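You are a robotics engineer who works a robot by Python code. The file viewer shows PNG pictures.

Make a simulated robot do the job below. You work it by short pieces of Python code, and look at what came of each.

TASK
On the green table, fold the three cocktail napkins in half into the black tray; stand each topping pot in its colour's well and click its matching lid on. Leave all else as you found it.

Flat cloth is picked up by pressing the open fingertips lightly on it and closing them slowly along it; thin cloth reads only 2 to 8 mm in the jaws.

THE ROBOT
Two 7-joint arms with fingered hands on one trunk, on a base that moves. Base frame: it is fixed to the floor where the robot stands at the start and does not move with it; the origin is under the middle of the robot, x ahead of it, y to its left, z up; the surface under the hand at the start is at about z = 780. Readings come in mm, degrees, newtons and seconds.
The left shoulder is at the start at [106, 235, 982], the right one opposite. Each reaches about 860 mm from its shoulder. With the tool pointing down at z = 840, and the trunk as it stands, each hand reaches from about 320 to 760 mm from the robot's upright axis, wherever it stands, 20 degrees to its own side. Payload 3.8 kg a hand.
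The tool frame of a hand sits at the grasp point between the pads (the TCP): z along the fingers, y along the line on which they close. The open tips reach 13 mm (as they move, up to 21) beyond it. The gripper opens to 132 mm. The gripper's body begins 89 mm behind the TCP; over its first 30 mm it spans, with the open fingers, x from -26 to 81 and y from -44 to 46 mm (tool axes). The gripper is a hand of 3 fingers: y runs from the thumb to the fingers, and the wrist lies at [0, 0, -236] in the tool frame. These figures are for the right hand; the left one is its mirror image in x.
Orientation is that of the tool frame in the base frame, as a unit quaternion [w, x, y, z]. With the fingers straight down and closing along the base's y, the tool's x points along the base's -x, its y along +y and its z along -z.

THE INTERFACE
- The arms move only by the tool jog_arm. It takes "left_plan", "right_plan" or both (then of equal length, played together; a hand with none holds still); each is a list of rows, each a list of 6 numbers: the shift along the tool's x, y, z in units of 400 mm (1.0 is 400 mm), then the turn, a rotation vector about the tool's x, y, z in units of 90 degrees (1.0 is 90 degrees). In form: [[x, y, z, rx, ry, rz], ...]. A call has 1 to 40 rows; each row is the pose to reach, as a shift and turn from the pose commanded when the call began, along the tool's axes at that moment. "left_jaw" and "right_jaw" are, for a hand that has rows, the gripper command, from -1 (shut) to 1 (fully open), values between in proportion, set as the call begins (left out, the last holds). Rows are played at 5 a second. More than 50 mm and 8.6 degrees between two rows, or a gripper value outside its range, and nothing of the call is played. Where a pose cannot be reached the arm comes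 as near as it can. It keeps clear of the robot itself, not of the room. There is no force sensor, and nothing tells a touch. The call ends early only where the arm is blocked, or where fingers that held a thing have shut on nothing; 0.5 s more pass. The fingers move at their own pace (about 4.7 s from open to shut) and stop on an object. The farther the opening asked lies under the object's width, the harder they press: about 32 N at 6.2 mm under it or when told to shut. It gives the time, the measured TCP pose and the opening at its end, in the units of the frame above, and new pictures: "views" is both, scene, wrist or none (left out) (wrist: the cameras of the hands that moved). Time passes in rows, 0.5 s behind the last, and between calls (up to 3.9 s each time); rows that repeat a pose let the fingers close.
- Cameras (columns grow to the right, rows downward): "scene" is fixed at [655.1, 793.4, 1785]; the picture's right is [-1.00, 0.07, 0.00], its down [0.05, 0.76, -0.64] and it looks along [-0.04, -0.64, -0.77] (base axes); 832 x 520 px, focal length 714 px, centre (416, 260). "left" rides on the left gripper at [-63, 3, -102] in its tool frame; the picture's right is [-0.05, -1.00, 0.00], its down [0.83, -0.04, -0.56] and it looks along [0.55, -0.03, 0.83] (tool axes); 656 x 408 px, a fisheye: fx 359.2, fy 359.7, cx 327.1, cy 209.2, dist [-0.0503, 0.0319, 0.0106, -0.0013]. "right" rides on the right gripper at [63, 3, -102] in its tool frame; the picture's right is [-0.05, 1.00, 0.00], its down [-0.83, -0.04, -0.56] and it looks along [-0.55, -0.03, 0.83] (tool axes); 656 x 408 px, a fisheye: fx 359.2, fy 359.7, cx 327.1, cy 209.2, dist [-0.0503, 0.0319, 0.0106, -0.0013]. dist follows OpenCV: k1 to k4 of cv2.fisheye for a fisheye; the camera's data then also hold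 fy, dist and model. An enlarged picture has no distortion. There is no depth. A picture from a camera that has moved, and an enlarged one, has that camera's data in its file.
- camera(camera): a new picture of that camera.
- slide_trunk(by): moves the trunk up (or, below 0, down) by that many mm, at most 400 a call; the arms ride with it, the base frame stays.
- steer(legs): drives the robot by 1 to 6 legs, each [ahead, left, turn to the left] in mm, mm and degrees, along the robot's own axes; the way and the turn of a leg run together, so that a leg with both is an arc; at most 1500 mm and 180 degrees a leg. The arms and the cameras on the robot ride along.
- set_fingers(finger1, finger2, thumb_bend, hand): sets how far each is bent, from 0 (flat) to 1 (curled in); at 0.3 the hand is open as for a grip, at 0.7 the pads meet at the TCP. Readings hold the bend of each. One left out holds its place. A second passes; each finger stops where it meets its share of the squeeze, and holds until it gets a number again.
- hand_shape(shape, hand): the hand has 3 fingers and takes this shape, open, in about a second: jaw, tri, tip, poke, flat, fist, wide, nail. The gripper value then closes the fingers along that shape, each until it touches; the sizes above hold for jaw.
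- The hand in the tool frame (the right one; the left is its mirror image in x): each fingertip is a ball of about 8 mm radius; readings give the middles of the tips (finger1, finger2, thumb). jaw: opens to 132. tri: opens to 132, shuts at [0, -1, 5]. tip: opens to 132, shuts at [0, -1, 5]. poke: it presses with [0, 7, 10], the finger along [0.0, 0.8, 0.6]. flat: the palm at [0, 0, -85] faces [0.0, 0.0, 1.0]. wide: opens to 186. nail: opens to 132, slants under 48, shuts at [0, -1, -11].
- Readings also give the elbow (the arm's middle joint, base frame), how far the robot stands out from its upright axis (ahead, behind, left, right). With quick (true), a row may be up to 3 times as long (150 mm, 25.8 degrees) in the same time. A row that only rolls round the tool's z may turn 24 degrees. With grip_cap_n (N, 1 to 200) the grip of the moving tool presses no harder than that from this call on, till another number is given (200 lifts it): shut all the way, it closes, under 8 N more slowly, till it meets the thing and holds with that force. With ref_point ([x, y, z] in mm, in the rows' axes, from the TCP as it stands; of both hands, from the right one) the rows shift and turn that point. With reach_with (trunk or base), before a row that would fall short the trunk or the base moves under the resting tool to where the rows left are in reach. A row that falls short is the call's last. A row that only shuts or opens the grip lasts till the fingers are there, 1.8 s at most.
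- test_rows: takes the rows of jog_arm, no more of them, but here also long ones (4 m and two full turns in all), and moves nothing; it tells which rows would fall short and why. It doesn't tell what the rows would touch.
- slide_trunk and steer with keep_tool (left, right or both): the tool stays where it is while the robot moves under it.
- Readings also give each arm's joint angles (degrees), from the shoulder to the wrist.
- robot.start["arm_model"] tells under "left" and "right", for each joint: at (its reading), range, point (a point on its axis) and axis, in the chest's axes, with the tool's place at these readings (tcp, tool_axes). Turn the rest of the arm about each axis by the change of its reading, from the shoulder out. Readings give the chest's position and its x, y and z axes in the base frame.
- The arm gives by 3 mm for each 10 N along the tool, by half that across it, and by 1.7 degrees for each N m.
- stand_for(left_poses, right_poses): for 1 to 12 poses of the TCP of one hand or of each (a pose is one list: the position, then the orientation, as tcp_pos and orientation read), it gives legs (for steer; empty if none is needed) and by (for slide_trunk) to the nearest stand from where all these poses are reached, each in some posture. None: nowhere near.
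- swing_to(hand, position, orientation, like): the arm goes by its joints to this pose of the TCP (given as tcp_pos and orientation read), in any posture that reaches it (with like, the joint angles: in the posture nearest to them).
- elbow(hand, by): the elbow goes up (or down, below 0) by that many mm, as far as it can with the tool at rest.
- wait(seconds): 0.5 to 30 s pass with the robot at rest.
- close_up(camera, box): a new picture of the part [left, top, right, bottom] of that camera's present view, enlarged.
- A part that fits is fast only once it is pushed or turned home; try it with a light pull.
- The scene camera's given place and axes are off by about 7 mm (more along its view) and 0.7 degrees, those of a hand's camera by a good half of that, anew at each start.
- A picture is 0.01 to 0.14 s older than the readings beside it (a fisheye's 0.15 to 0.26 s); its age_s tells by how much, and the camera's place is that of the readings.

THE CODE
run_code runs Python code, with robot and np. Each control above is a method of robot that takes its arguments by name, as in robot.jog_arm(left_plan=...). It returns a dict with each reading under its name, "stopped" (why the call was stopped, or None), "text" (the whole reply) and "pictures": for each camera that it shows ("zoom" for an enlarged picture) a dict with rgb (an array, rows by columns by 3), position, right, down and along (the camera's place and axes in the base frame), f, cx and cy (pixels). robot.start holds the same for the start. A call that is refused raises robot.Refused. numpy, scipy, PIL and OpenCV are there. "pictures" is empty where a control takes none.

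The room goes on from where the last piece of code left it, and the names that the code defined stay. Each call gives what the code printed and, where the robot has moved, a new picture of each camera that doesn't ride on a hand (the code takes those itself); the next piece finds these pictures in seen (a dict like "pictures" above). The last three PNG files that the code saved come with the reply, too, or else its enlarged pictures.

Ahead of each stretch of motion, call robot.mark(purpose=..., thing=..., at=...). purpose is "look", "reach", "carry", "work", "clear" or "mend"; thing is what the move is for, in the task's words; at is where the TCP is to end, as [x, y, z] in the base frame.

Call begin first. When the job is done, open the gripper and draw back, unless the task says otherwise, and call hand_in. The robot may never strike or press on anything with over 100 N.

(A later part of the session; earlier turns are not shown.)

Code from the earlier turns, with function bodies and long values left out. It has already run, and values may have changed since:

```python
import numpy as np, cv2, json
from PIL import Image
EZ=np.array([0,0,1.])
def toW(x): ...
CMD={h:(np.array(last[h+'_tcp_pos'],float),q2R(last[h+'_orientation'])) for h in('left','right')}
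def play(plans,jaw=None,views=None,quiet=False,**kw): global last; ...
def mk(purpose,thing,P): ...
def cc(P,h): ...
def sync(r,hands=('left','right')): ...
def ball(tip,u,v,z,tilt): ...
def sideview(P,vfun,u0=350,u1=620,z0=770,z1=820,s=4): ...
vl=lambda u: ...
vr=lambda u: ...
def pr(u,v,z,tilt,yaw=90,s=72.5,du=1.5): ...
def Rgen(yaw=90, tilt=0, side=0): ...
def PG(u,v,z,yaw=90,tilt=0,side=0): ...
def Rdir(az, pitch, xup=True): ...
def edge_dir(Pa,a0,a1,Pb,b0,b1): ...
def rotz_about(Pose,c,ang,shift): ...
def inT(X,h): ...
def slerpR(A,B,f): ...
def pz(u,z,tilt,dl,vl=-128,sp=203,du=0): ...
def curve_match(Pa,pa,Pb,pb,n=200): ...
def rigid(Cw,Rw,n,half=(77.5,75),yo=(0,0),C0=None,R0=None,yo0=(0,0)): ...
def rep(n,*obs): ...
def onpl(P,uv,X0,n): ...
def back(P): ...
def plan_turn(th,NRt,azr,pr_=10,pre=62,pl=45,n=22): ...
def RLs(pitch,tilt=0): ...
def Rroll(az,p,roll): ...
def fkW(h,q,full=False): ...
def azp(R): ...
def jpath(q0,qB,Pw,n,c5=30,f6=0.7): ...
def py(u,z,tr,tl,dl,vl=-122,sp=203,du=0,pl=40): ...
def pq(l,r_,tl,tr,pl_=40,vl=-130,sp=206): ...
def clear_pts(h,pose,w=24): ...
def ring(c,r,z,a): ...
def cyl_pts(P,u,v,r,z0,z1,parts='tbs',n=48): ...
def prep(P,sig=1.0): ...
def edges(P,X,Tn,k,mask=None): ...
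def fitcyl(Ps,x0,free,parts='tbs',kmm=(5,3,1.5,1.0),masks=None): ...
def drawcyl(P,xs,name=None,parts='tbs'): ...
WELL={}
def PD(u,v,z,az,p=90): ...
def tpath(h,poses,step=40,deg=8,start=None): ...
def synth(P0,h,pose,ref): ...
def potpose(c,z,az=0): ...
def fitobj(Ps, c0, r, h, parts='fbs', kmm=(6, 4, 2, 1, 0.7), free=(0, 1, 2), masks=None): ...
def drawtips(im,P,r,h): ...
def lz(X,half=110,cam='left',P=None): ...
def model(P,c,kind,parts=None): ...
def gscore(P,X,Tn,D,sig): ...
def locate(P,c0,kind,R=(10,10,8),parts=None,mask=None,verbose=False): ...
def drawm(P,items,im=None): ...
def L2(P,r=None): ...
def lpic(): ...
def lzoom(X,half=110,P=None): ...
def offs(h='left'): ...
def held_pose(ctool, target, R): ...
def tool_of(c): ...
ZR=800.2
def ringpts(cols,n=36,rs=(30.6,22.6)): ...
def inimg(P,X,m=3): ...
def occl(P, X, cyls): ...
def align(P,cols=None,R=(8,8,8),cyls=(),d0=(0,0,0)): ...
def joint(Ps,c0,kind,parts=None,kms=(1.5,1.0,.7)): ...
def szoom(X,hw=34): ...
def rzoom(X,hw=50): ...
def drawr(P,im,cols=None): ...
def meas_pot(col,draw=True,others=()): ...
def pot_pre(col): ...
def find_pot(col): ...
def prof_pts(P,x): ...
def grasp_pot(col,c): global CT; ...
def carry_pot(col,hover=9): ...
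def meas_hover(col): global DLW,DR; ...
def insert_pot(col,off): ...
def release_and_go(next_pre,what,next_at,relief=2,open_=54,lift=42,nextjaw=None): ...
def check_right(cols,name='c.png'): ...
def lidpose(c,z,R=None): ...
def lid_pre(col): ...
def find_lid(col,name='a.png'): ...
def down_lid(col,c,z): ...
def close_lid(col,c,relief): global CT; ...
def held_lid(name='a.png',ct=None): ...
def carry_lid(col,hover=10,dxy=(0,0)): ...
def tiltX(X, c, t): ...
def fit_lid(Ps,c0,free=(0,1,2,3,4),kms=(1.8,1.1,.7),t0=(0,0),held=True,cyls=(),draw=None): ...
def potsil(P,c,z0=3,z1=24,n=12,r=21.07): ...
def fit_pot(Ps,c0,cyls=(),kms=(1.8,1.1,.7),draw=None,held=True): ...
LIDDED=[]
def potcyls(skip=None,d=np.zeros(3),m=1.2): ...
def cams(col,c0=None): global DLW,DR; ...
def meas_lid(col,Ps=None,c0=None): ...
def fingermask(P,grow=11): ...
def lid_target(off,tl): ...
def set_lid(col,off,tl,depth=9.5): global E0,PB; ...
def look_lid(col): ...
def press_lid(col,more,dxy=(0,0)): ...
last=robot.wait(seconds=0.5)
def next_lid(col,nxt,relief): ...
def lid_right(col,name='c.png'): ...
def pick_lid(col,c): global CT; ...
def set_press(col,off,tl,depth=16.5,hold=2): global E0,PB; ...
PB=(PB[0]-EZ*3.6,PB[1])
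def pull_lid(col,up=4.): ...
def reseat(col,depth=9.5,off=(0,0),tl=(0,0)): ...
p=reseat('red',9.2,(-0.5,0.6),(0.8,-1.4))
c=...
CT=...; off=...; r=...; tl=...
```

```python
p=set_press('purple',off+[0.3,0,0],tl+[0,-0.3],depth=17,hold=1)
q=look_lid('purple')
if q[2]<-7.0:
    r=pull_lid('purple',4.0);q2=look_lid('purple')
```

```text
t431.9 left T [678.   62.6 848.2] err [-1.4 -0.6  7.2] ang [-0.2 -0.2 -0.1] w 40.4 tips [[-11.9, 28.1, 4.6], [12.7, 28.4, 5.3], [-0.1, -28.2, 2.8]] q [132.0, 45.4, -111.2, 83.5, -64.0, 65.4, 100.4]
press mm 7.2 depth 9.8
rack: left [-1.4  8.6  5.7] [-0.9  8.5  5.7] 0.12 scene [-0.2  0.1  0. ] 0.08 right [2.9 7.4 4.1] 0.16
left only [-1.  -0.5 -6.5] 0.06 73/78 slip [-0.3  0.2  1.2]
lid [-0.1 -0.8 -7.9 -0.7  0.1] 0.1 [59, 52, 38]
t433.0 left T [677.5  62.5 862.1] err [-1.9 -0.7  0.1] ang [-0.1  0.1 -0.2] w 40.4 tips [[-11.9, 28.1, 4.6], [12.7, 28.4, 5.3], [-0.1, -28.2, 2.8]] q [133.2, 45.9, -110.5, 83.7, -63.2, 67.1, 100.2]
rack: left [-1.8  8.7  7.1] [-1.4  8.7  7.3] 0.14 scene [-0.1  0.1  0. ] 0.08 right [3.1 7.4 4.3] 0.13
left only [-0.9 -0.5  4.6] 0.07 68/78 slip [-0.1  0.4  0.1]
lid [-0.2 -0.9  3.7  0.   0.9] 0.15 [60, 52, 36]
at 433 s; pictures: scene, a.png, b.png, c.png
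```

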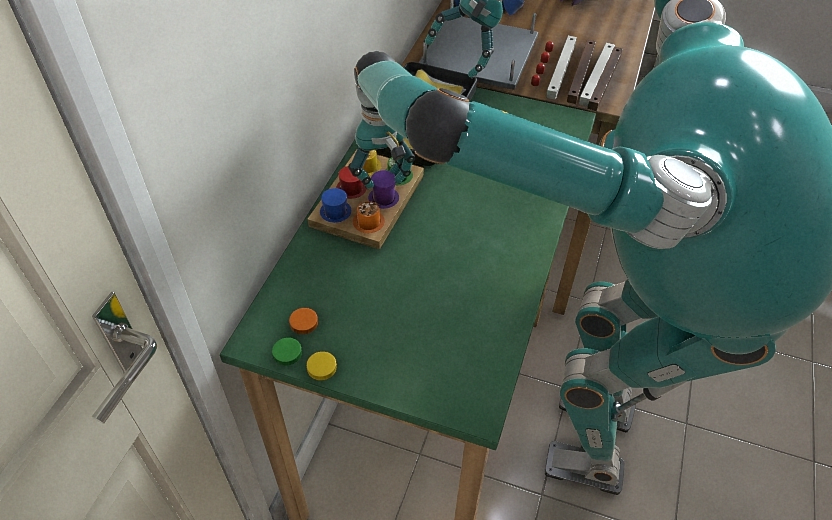

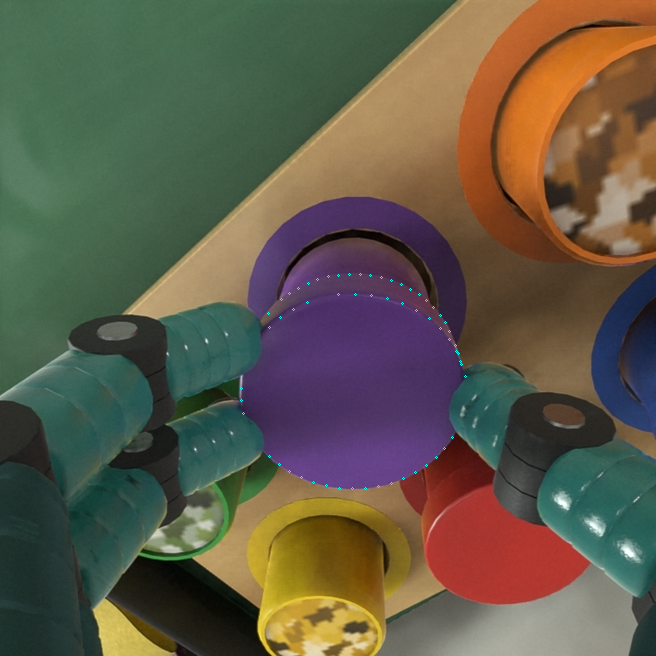

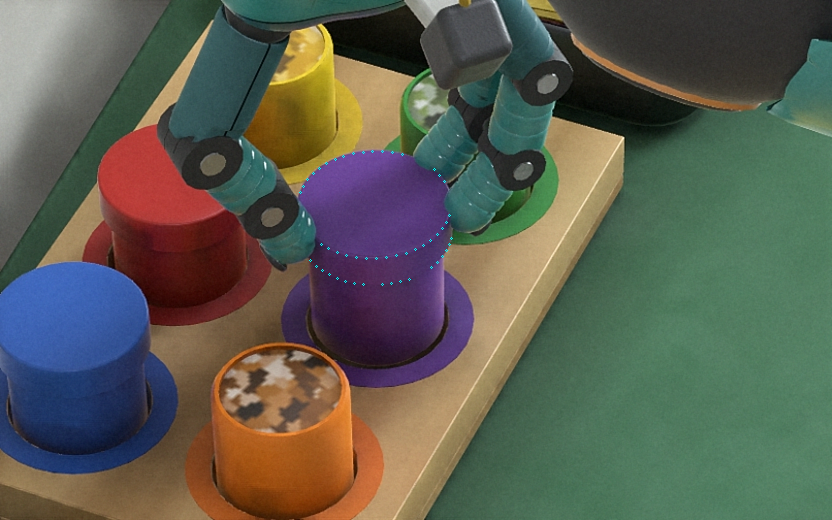

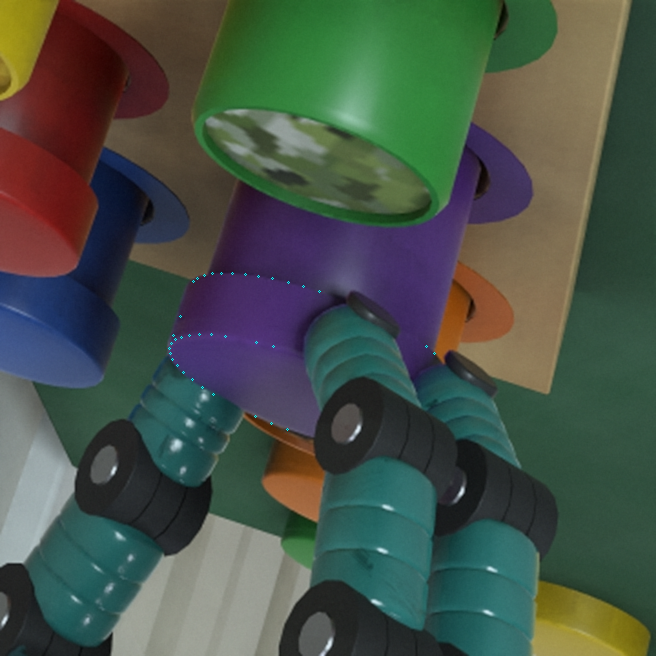

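```python
p=reseat('purple',9.5,(-0.2,-0.8),(0,0.5))
if p<4:
    LIDDED.append('purple');r=next_lid('purple','yellow',max(0,p));print(r['stopped'])
    c=find_lid('yellow');lid_right('purple')
```

```text
t433.9 left T [678.1  63.6 849.8] err [-1.4 -0.2  1.3] ang [-0.1  0.1 -0.2] w 40.4 tips [[-11.9, 28.1, 4.6], [12.7, 28.4, 5.3], [-0.1, -28.2, 2.8]] q [132.1, 45.2, -111.0, 83.3, -64.0, 66.4, 100.4]
press mm 1.3 depth 8.2
open 58.6
t438.6 left T [639.5 447.1 823.1] err [-0.7 -0.7 -1.1] ang [-0.2  0.  -0.2] w 61.0 tips [[-11.6, 37.4, 4.9], [12.5, 37.9, 5.1], [0.0, -39.7, 3.8]] q [123.8, 88.4, -119.4, 84.6, -68.5, 65.2, 57.5]
None
yellow lid [640.  444.6 782.9] 0.05 78/78 off [0.3 3.2 2.9]
purple lid by right cam [ 0.1  0.  -7.3 -0.1 -0.1] 0.07 [76] reg [3.7 9.7 3.2]
at 439 s; pictures: scene, a.png, c.png
```

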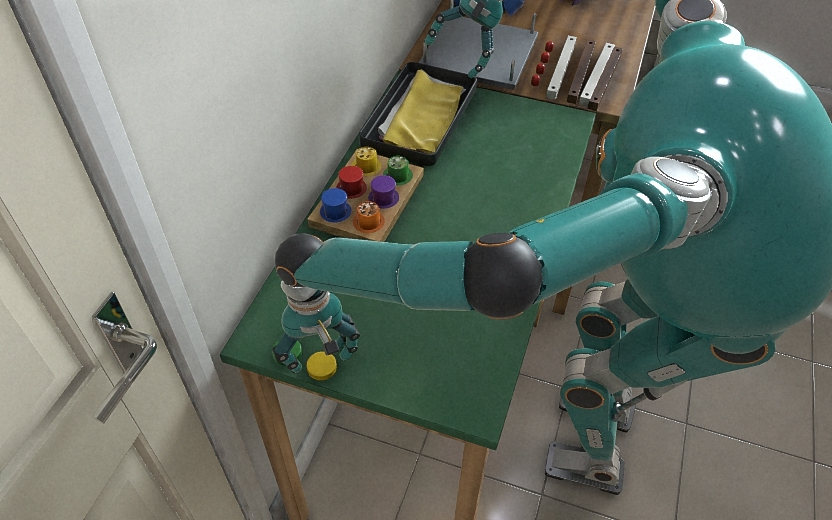

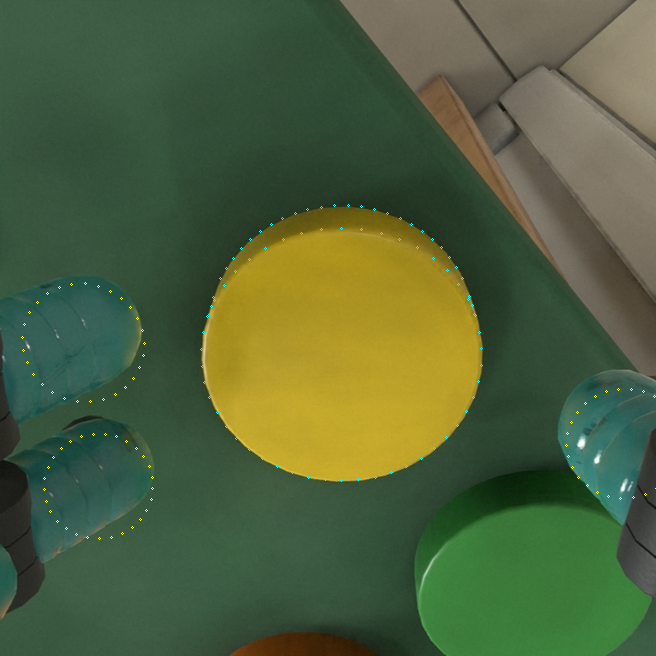

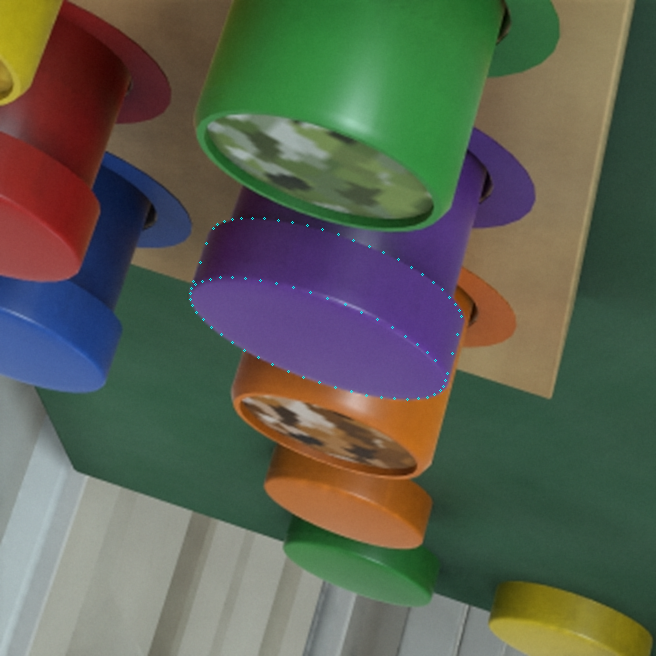

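```python
r,t=pick_lid('yellow',c)
if 38<r['left_grip_width']<46 and 14<CT[2]<19.5:
    DLW=np.array([-1.5,8.2,6.8])
    r=carry_lid('yellow',hover=11,dxy=(0.2,0.4));print(r['stopped'])
    CT=held_lid(ct=CT)
    off,tl=meas_lid('yellow')
```

```text
t440.0 left T [640.1 445.2 799.8] err [-0.9 -0.5 -1.2] ang [-0.2  0.  -0.1] w 61.0 tips [[-11.6, 37.4, 4.9], [12.5, 37.9, 5.1], [0.0, -39.7, 3.8]] q [120.8, 86.9, -119.4, 84.2, -68.5, 62.0, 57.8]
touch mm -0.1
t441.9 left T [640.2 445.1 799.8] err [-0.9 -0.6 -1.2] ang [-0.1  0.  -0.2] w 40.6 tips [[-11.8, 27.2, 4.9], [11.9, 28.3, 4.7], [-0.3, -27.7, 2.5]] q [120.8, 86.9, -119.4, 84.2, -68.5, 62.0, 57.8]
held lid [639.4 444.1 782.9] 0.06 67/78 CT [ 0.2  1.3 16.9]
t446.6 left T [743.3 -10.9 869.2] err [-1.7 -0.4 -0.4] ang [-0.3 -0.2 -0.2] w 40.6 tips [[-11.8, 27.2, 4.9], [11.9, 28.3, 4.7], [-0.3, -27.7, 2.5]] q [128.5, 25.7, -106.9, 49.2, -58.8, 76.7, 88.9]
None
held lid [742.6 -11.7 852.1] 0.06 65/78 CT [-0.   1.1 17.1]
rack: left [-1.   8.5  7.4] [-0.8  8.4  7.9] 0.09 scene [-0.2  0.1  0. ] 0.07 right [2.9 7.8 4.6] 0.14
left only [-1.3  0.6 10.4] 0.07 63/78
lid [-0.1  0.3  9.6 -0.6  0.3] 0.12 [48, 53, 34]
pot [-0.6 -0.4] 0.09 [12, 24, 24]
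OFF [0.5 0.8 9.6] tilt [-0.6  0.3]
at 447 s; pictures: scene, a.png, b.png, c.png
```

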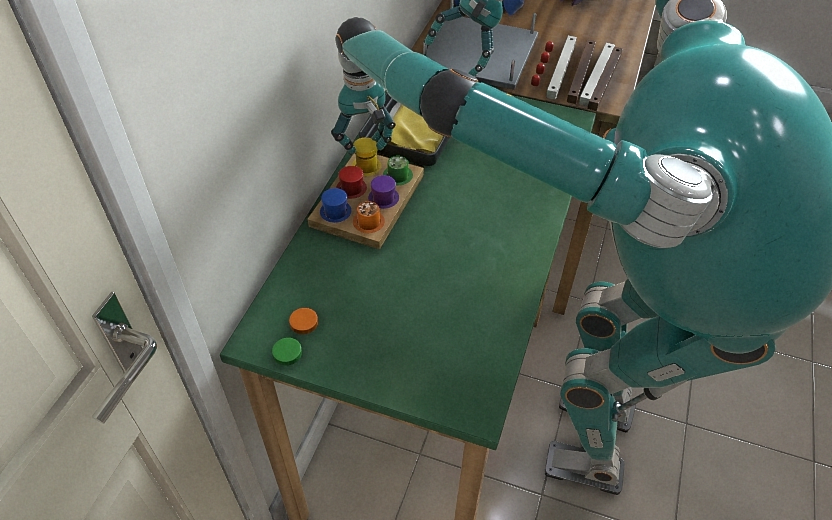

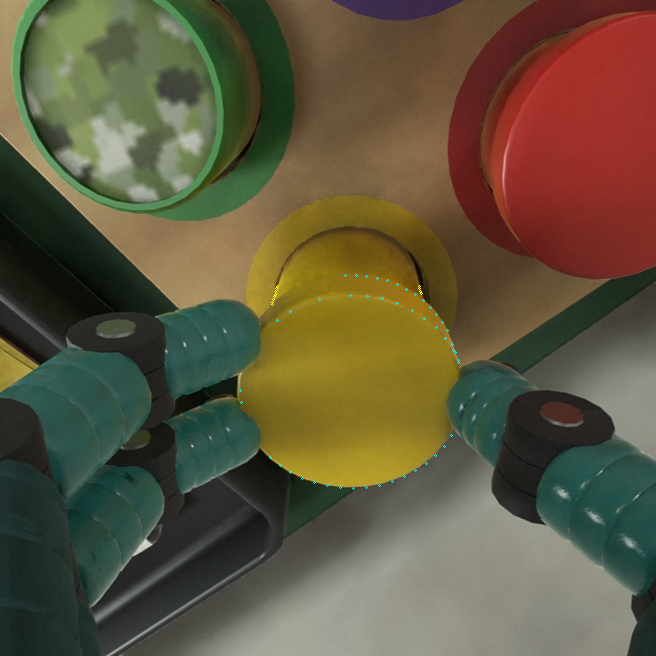

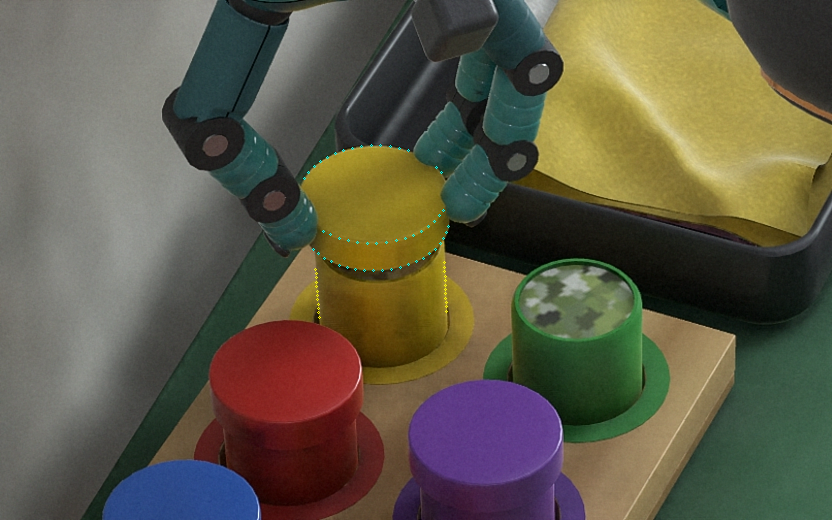

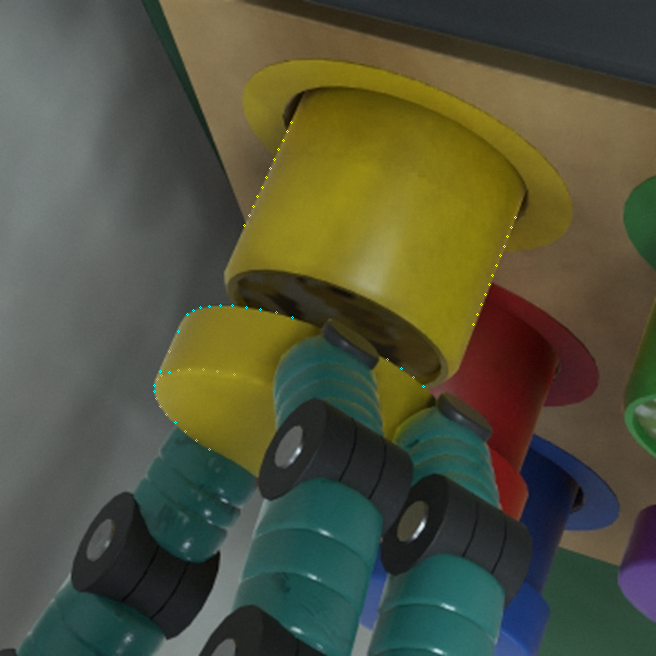

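```python
p=set_press('yellow',off+[0.2,-0.1,0],tl,depth=17,hold=1)
q=look_lid('yellow')
if q[2]<-7.0:
    r=pull_lid('yellow',3.5);q2=look_lid('yellow')
```

```text
t448.3 left T [742.8 -11.7 850.6] err [-1.7 -0.5  7.6] ang [-0.4 -0.3 -0.1] w 40.8 tips [[-11.8, 27.2, 4.9], [11.9, 28.3, 4.7], [-0.3, -27.7, 2.5]] q [126.6, 24.3, -107.1, 47.5, -59.2, 75.9, 88.4]
press mm 8.1 depth 8.9
rack: left [-1.5  8.5  7.2] [-1.3  8.4  7.2] 0.12 scene [-0.2  0.1  0. ] 0.07 right [2.9 8.1 4. ] 0.16
left only [-1.2 -0.5 -6.4] 0.09 68/78 slip [ 0.1 -0.2  1. ]
lid [-0.7 -0.7 -7.4 -1.4  0.4] 0.14 [58, 52, 33]
t449.6 left T [742.5 -11.8 862.6] err [-2.  -0.7 -0.9] ang [-0.3  0.  -0.2] w 40.7 tips [[-11.8, 27.2, 4.9], [11.9, 28.3, 4.7], [-0.3, -27.7, 2.5]] q [127.7, 24.8, -106.8, 47.8, -58.9, 77.3, 88.5]
rack: left [-1.8  8.6  8. ] [-1.5  8.5  8.5] 0.09 scene [-0.2  0.1  0. ] 0.07 right [2.7 7.4 4.4] 0.16
left only [-1.4 -0.7  3.3] 0.06 65/78 slip [ 0.2 -0.2  0.1]
lid [-1.2 -0.8  3.1 -0.2 -0.4] 0.12 [59, 51, 26]
at 450 s; pictures: scene, a.png, b.png, c.png
```

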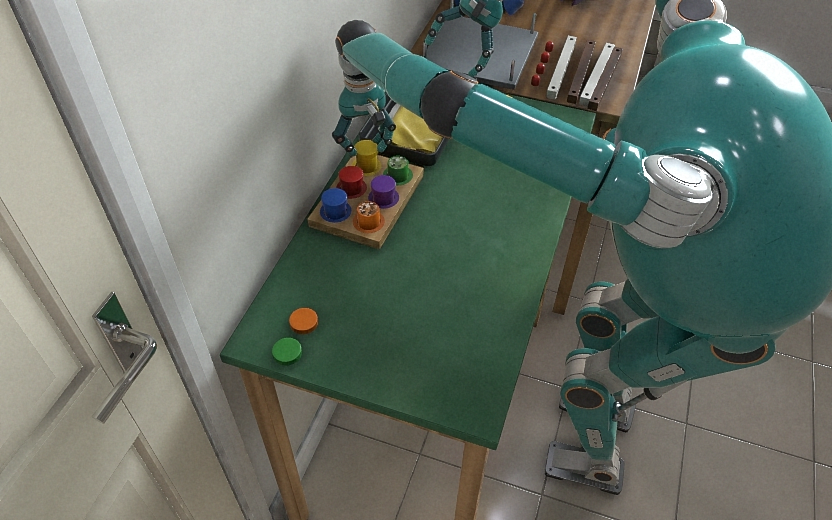

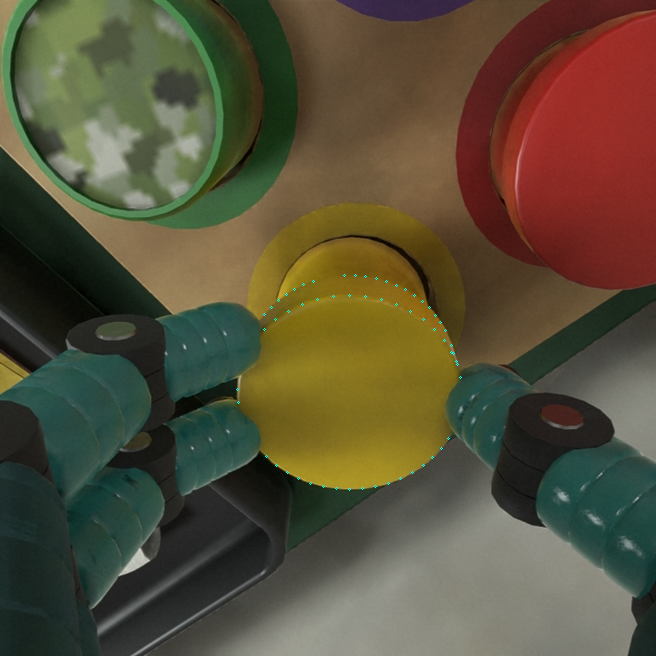

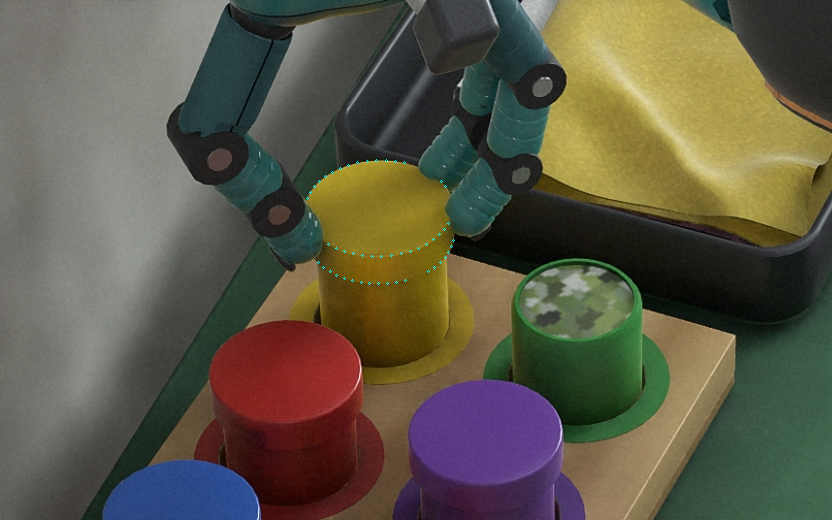

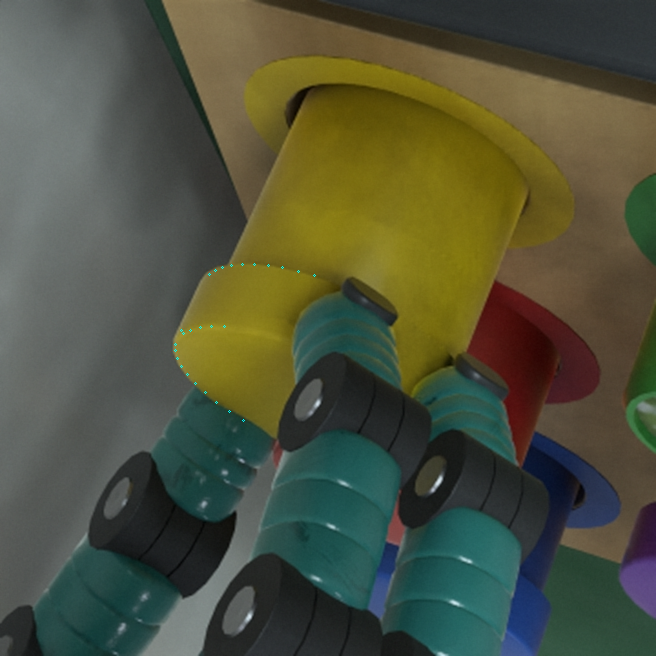

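```python
w=np.array([*WELL['yellow'][:2],ZR])
zr=rzoom(toW(w+[3,8,20]),24);Image.fromarray(zr['rgb']).save('c.png')
zl=lzoom(toW(w+DLW+[-8,8,0]),62);Image.fromarray(zl['rgb']).save('a.png')
zs=szoom(toW(w+[0,0,15]),22);Image.fromarray(zs['rgb']).save('b.png')
```

```text
at 450 s; pictures: c.png, a.png, b.png
```

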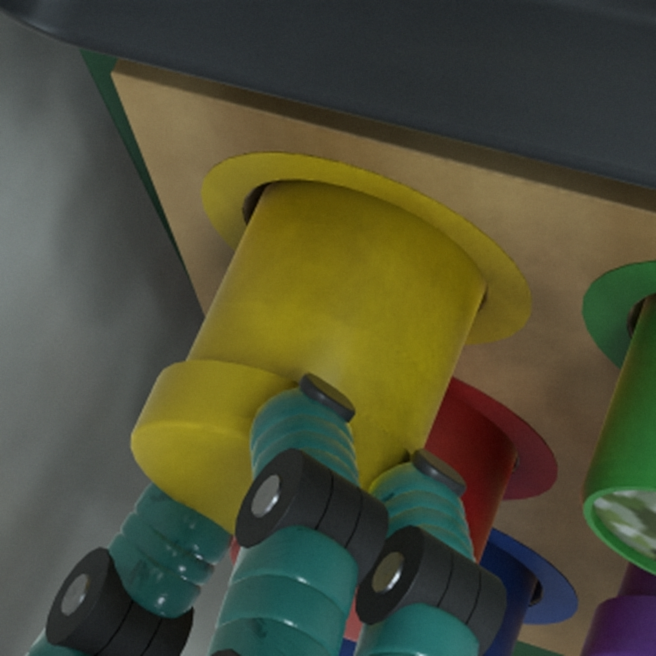

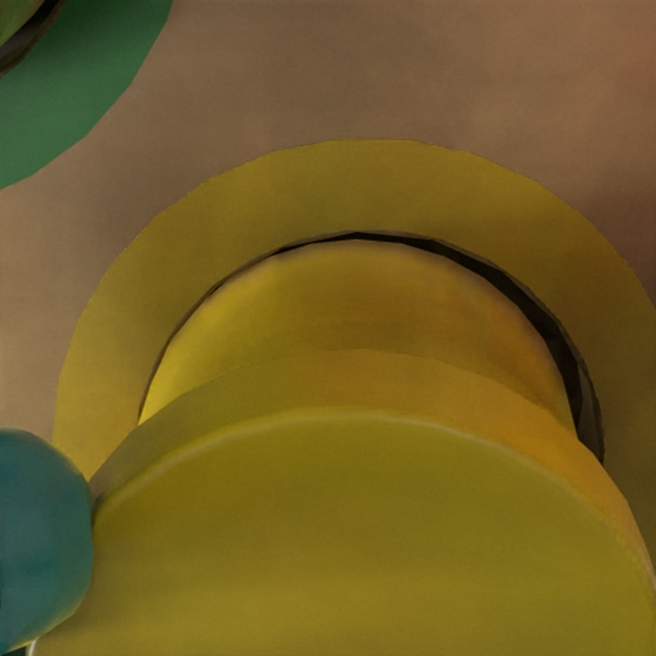

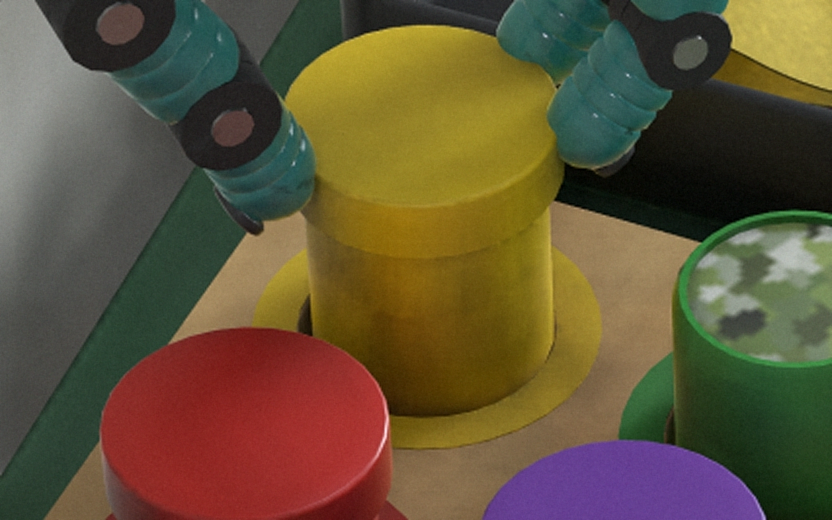

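```python
p=reseat('yellow',9.2,(-0.9,-0.7),(0,0))
if p<4:
    LIDDED.append('yellow');r=next_lid('yellow','orange',max(0,p));print(r['stopped'])
    c=find_lid('orange');lid_right('yellow')
```

```text
t450.5 left T [743.6 -10.6 851.8] err [-1.8 -0.1  1. ] ang [-0.2 -0.1 -0.2] w 40.8 tips [[-11.8, 27.2, 4.9], [11.9, 28.3, 4.7], [-0.3, -27.7, 2.5]] q [126.7, 24.4, -107.0, 47.4, -59.3, 76.4, 88.3]
press mm 1.5 depth 7.7
open 49.0
open 61.4
t455.6 left T [704.8 375.  822.8] err [-1.2 -0.5 -1.4] ang [-0.1  0.  -0.2] w 61.6 tips [[-12.2, 39.3, 5.3], [11.8, 39.9, 5.5], [-0.3, -40.3, 3.9]] q [120.7, 74.0, -113.9, 74.1, -65.7, 67.4, 62.0]
None
orange lid [705.9 372.5 783.1] 0.05 78/78 off [0.3 3.4 3.1]
yellow lid by right cam [-0.2  0.  -6.8 -0.6 -0.3] 0.13 [74] reg [3.5 9.6 3.4]
at 456 s; pictures: scene, a.png, c.png
```

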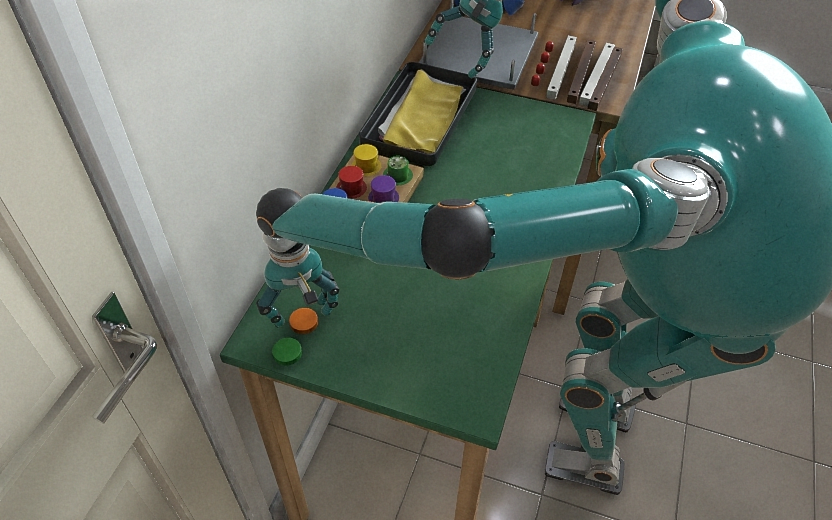

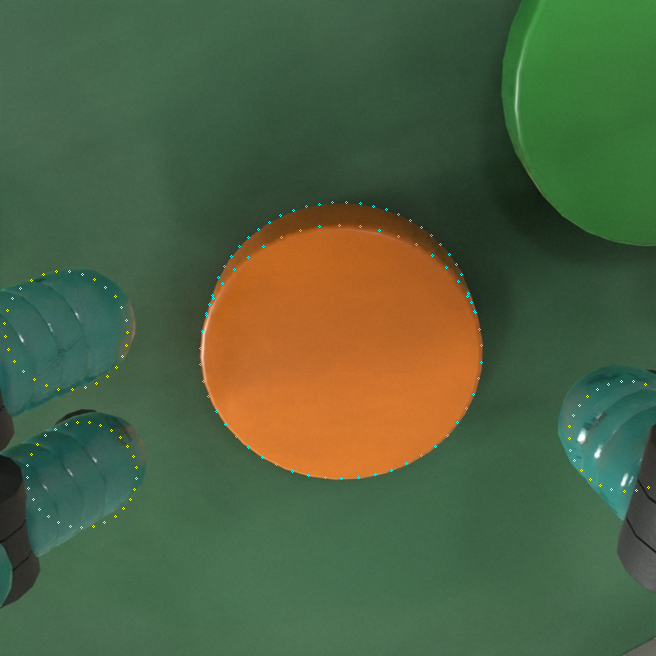

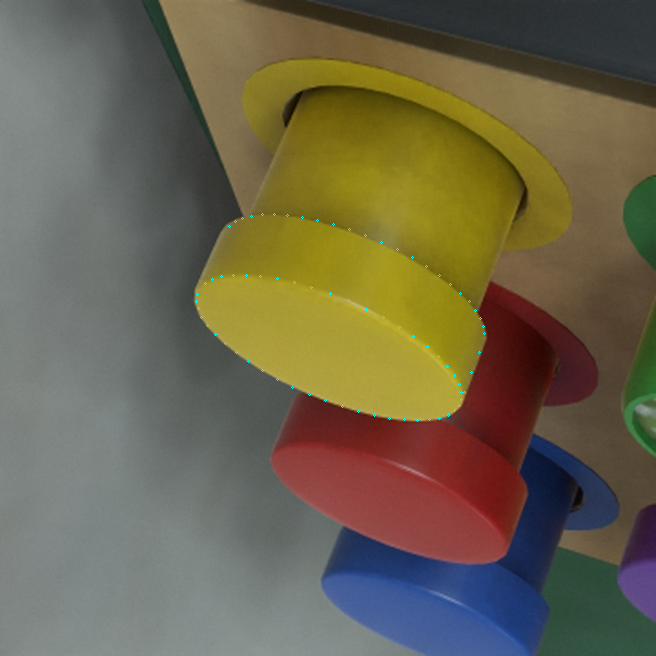

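```python
r,t=pick_lid('orange',c)
if 38<r['left_grip_width']<46 and 14<CT[2]<19.5:
    DLW=np.array([-0.7,7.8,6.0])
    r=carry_lid('orange',hover=11,dxy=(-0.5,0.4));print(r['stopped'])
    CT=held_lid(ct=CT)
    off,tl=meas_lid('orange')
```

```text
t457.1 left T [706.3 372.8 800.6] err [-1.2 -0.7 -0.9] ang [-0.1  0.  -0.1] w 61.6 tips [[-12.2, 39.3, 5.3], [11.8, 39.9, 5.5], [-0.3, -40.3, 3.9]] q [118.2, 72.6, -113.8, 73.2, -65.9, 65.0, 62.2]
touch mm 0.5
t459.0 left T [706.2 372.7 800.5] err [-1.3 -0.7 -1.2] ang [-0.1  0.  -0.1] w 39.7 tips [[-12.3, 26.7, 4.5], [11.6, 28.3, 5.5], [-0.3, -27.3, 3.2]] q [118.2, 72.6, -113.8, 73.2, -65.9, 65.0, 62.2]
held lid [705.6 372.3 783.6] 0.05 67/78 CT [-0.1  0.7 16.9]
t461.9 left T [681.  132.5 868.5] err [-1.7 -0.9 -0.3] ang [ 0.   0.1 -0.2] w 39.7 tips [[-12.3, 26.7, 4.5], [11.6, 28.3, 5.5], [-0.3, -27.3, 3.2]] q [132.7, 55.0, -111.9, 87.4, -65.3, 68.1, 95.1]
None
held lid [680.2 132.2 851.8] 0.07 65/78 CT [-0.3  0.8 16.7]
rack: left [-1.6  7.7  6.5] [-1.2  7.6  6.6] 0.14 scene [-0.2  0.1  0. ] 0.06 right [2.7 7.8 4.6] 0.15
left only [-0.6  0.4 11.3] 0.07 67/78
lid [ 0.1 -0.1 10.3 -0.7  0.1] 0.16 [53, 53, 32]
pot [ 0.4 -1.6] 0.08 [5, 24, 5]
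OFF [-0.3  1.5 10.3] tilt [-0.7  0.1]
at 462 s; pictures: scene, a.png, b.png, c.png
```

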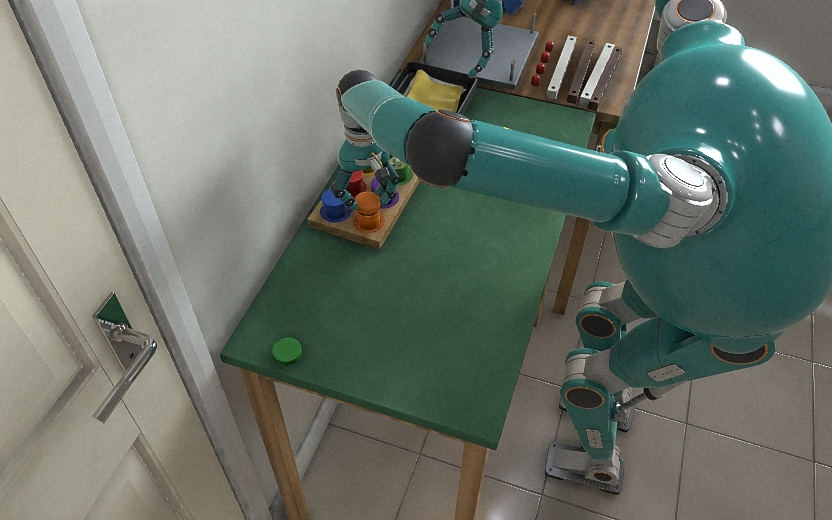

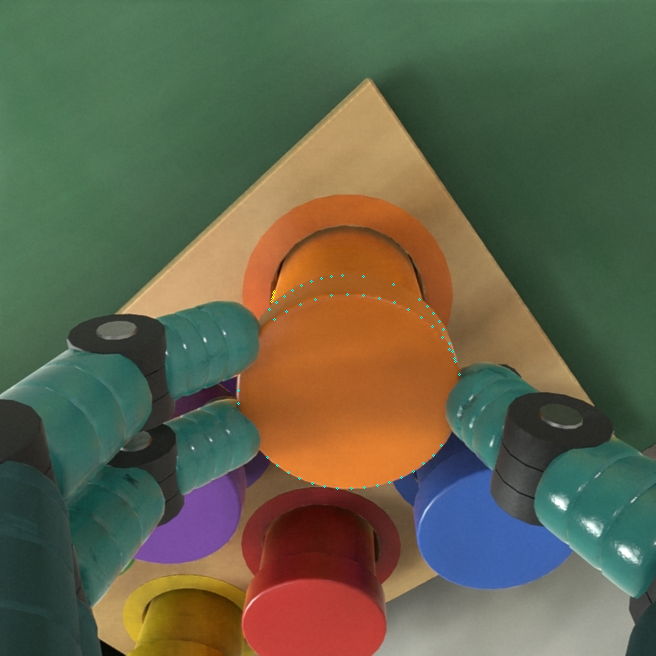

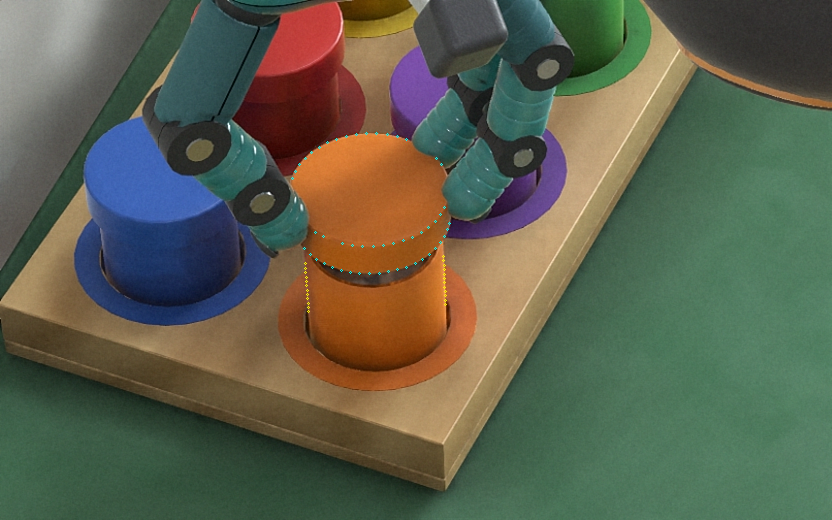

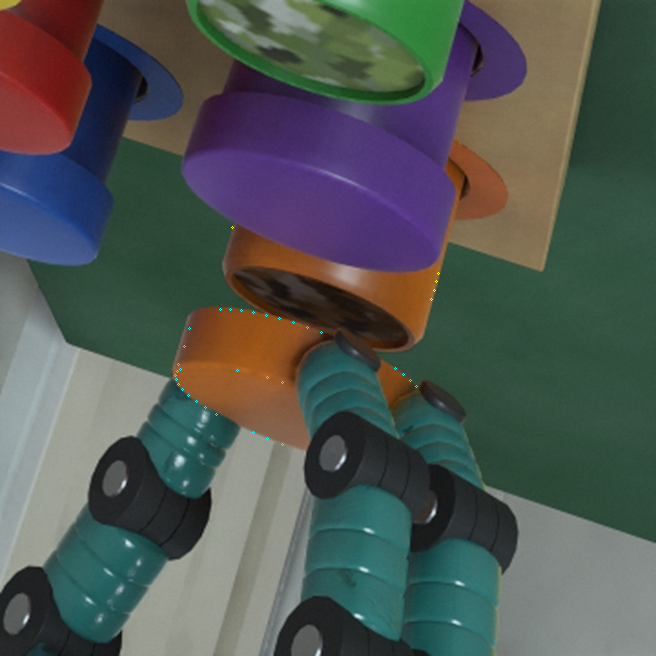

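```python
p=set_press('orange',np.array([0.2,0.8,10.3]),np.array([-0.5,0.]),depth=17,hold=1)
q=look_lid('orange')
if q[2]<-7.0:
    r=pull_lid('orange',4.5);q2=look_lid('orange')
```

```text
t463.6 left T [681.7 132.1 848.7] err [-1.  -0.4  7.3] ang [-0.2 -0.2 -0.2] w 40.1 tips [[-12.3, 26.7, 4.5], [12.5, 26.9, 4.5], [-0.3, -27.3, 3.2]] q [130.4, 54.0, -112.0, 86.7, -66.2, 66.3, 95.1]
press mm 7.5 depth 9.5
rack: left [-1.6  7.9  5.6] [-1.2  8.1  5.9] 0.12 scene [-0.2  0.1  0. ] 0.06 right [2.6 7.7 4.2] 0.15
left only [-0.1 -0.4 -6.7] 0.07 64/78 slip [-0.  -0.1  0.9]
lid [ 0.5 -0.6 -7.7 -0.4  0.6] 0.08 [53, 48, 17]
t464.7 left T [681.1 132.2 862.2] err [-1.6 -0.3 -0.7] ang [-0.1  0.1 -0.1] w 40.0 tips [[-12.3, 26.7, 4.5], [12.5, 26.9, 4.5], [-0.3, -27.3, 3.2]] q [131.6, 54.7, -111.4, 86.9, -65.4, 68.0, 94.9]
rack: left [-1.6  7.8  6.2] [-1.1  8.   6.4] 0.11 scene [-0.2  0.1  0. ] 0.07 right [3.  7.  4.4] 0.13
left only [-0.5 -0.3  5.1] 0.06 65/78 slip [ 0.3 -0.1 -0.4]
lid [ 0.4 -0.7  3.8 -0.2  0.8] 0.13 [50, 46, 21]
at 465 s; pictures: scene, a.png, b.png, c.png
```

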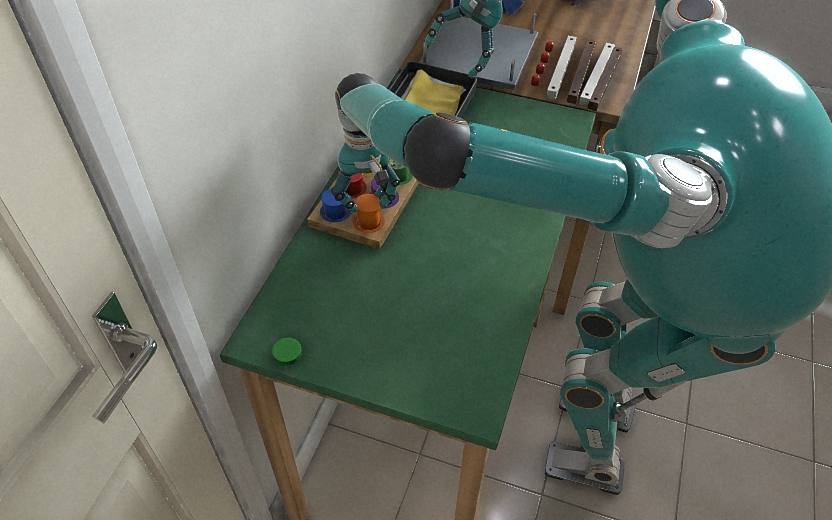

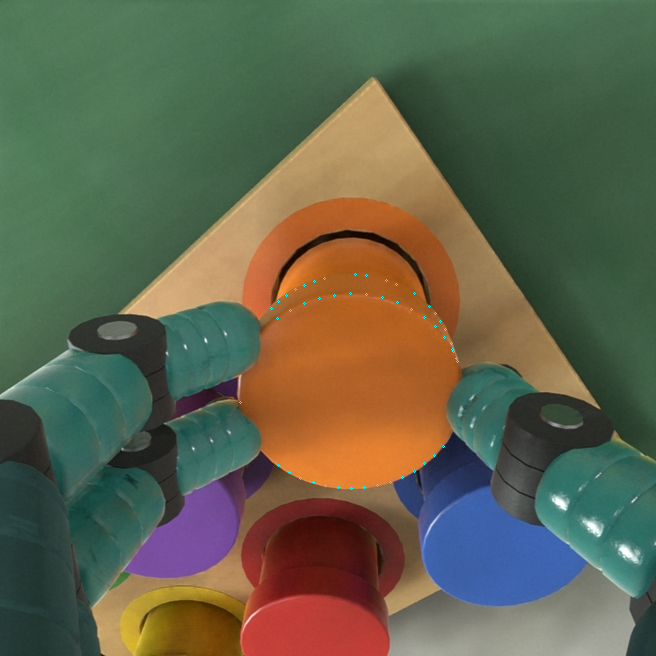

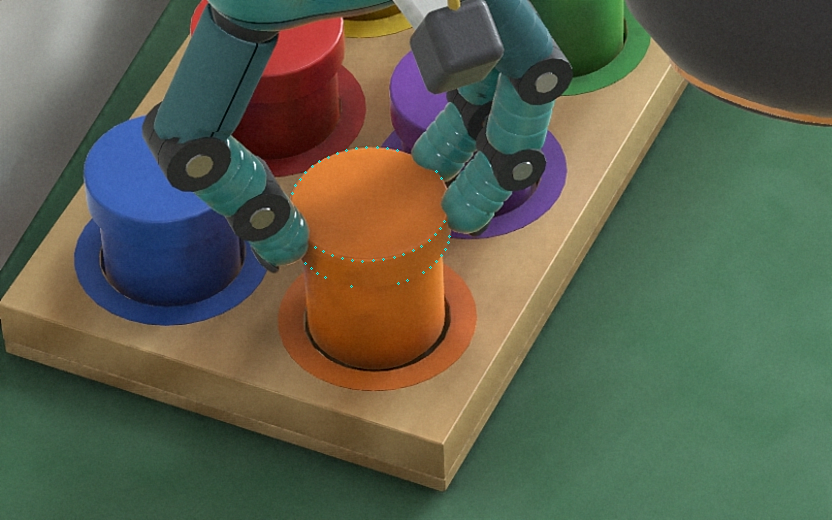

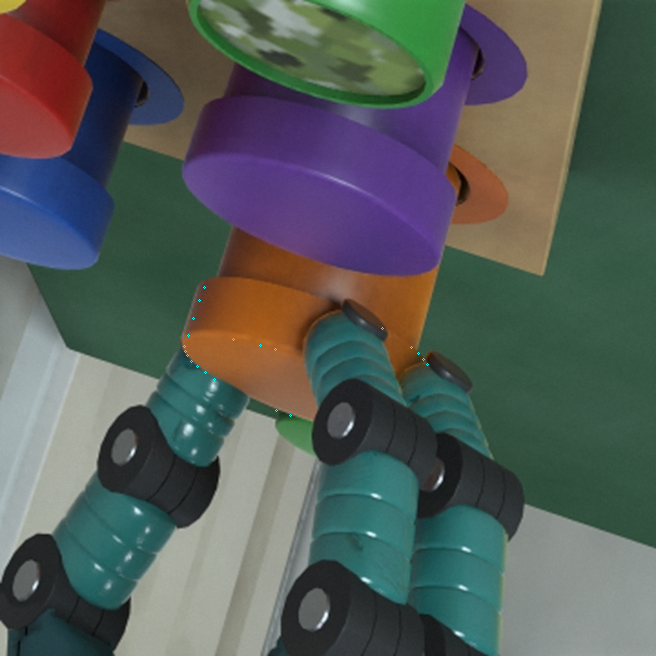

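```python
p=reseat('orange',9.5,(0.2,-0.6),(0,0.4))
if p<4:
    LIDDED.append('orange');r=next_lid('orange','green',max(0,p));print(r['stopped'])
    c=find_lid('green');lid_right('orange')
```

```text
t465.5 left T [681.7 132.2 849.8] err [-0.8 -0.8  0.9] ang [-0.   0.1 -0.2] w 40.0 tips [[-12.3, 26.7, 4.5], [12.5, 26.9, 4.5], [-0.3, -27.3, 3.2]] q [130.5, 53.8, -111.8, 86.5, -66.2, 67.2, 95.2]
press mm 1.1 depth 8.4
open 53.0
t469.8 left T [704.7 441.  822.3] err [-0.9 -0.4 -1.9] ang [-0.1  0.  -0.2] w 61.1 tips [[-11.8, 39.2, 4.9], [11.9, 39.3, 4.9], [0.3, -38.6, 4.0]] q [117.8, 76.4, -113.7, 65.5, -63.0, 69.1, 50.8]
None
green lid [705.8 438.1 782.7] 0.04 78/78 off [0.6 3.1 2.7]
orange lid by right cam [ 1.3  0.  -8.1  0.  -0.3] 0.08 [59] reg [3.6 9.8 3.4]
at 470 s; pictures: scene, a.png, c.png
```

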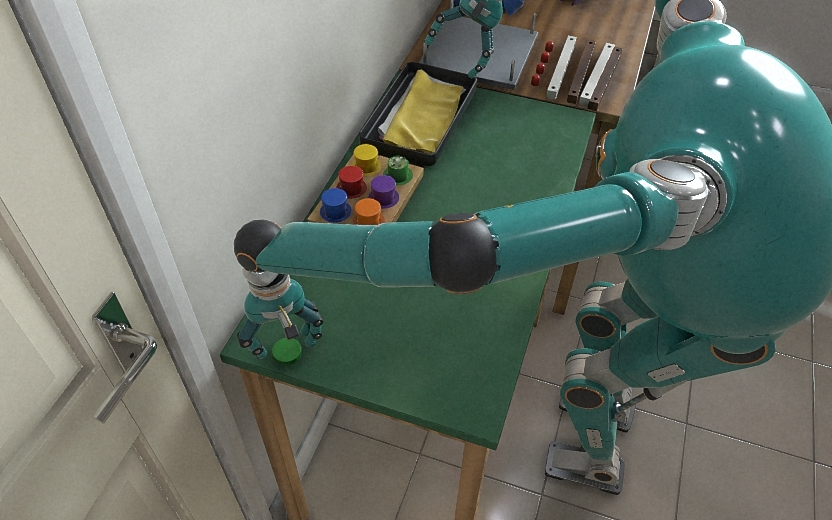

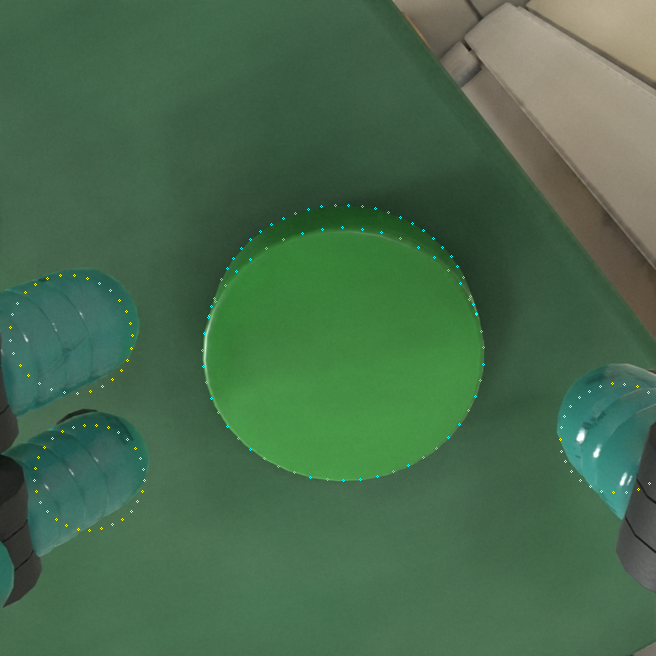

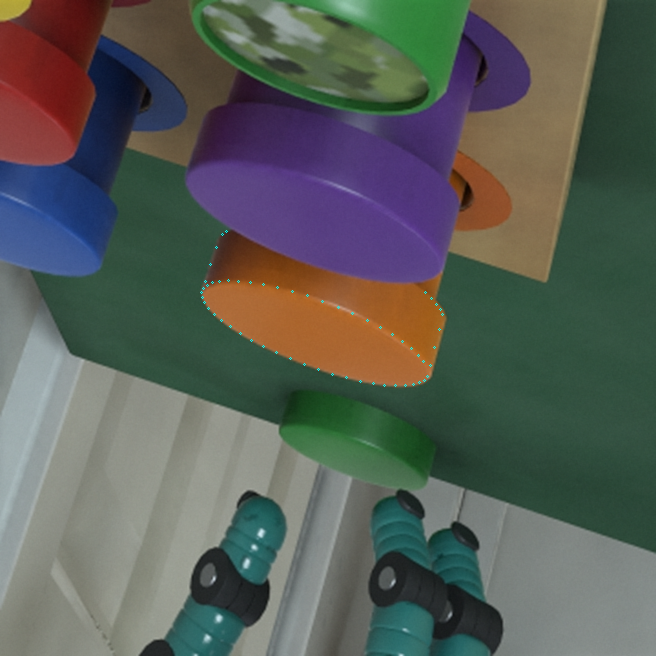

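```python
r,t=pick_lid('green',c+[0,0,0.3])
if 38<r['left_grip_width']<46 and 14<CT[2]<19.5:
    DLW=np.array([-0.7,8.9,6.6])
    r=carry_lid('green',hover=11,dxy=(-0.5,0.4));print(r['stopped'])
    CT=held_lid(ct=CT)
    off,tl=meas_lid('green')
```

```text
t471.1 left T [706.1 438.1 800.5] err [-1.  -0.8 -1.4] ang [-0.1  0.  -0.2] w 61.1 tips [[-11.8, 39.2, 4.9], [11.9, 39.3, 4.9], [0.3, -38.6, 4.0]] q [115.2, 75.0, -113.5, 64.8, -62.9, 66.7, 50.9]
touch mm 0.5
t473.1 left T [706.  438.1 800.7] err [-1.1 -0.8 -1.4] ang [-0.1  0.  -0.2] w 40.8 tips [[-11.3, 28.0, 4.6], [12.0, 28.1, 4.7], [-0.1, -27.9, 2.6]] q [115.3, 75.0, -113.5, 64.8, -62.9, 66.7, 51.0]
held lid [705.  437.7 783.9] 0.06 66/78 CT [-0.4  1.  16.8]
t477.6 left T [673.4  -6.2 868.7] err [-1.9 -0.3 -0.8] ang [-0.  -0.1 -0.1] w 40.8 tips [[-11.3, 28.0, 4.6], [12.0, 28.1, 4.7], [-0.1, -27.9, 2.6]] q [133.3, 35.7, -107.8, 76.6, -62.3, 69.6, 104.6]
None
held lid [672.1  -7.1 852.1] 0.06 63/78 CT [-0.3  1.5 16.6]
rack: left [-1.9  8.5  6.7] [-1.2  8.4  6.5] 0.1 scene [-0.2  0.1  0. ] 0.07 right [2.7 7.  5.1] 0.13
left only [-0.9  1.  11.8] 0.06 66/78
lid [-0.7  0.9 11.5 -0.8  0.1] 0.11 [59, 50, 37]
pot [-0.3 -0.1] 0.04 [9, 24, 24]
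OFF [-0.3  1.  11.5] tilt [-0.8  0.1]
at 478 s; pictures: scene, a.png, b.png, c.png
```

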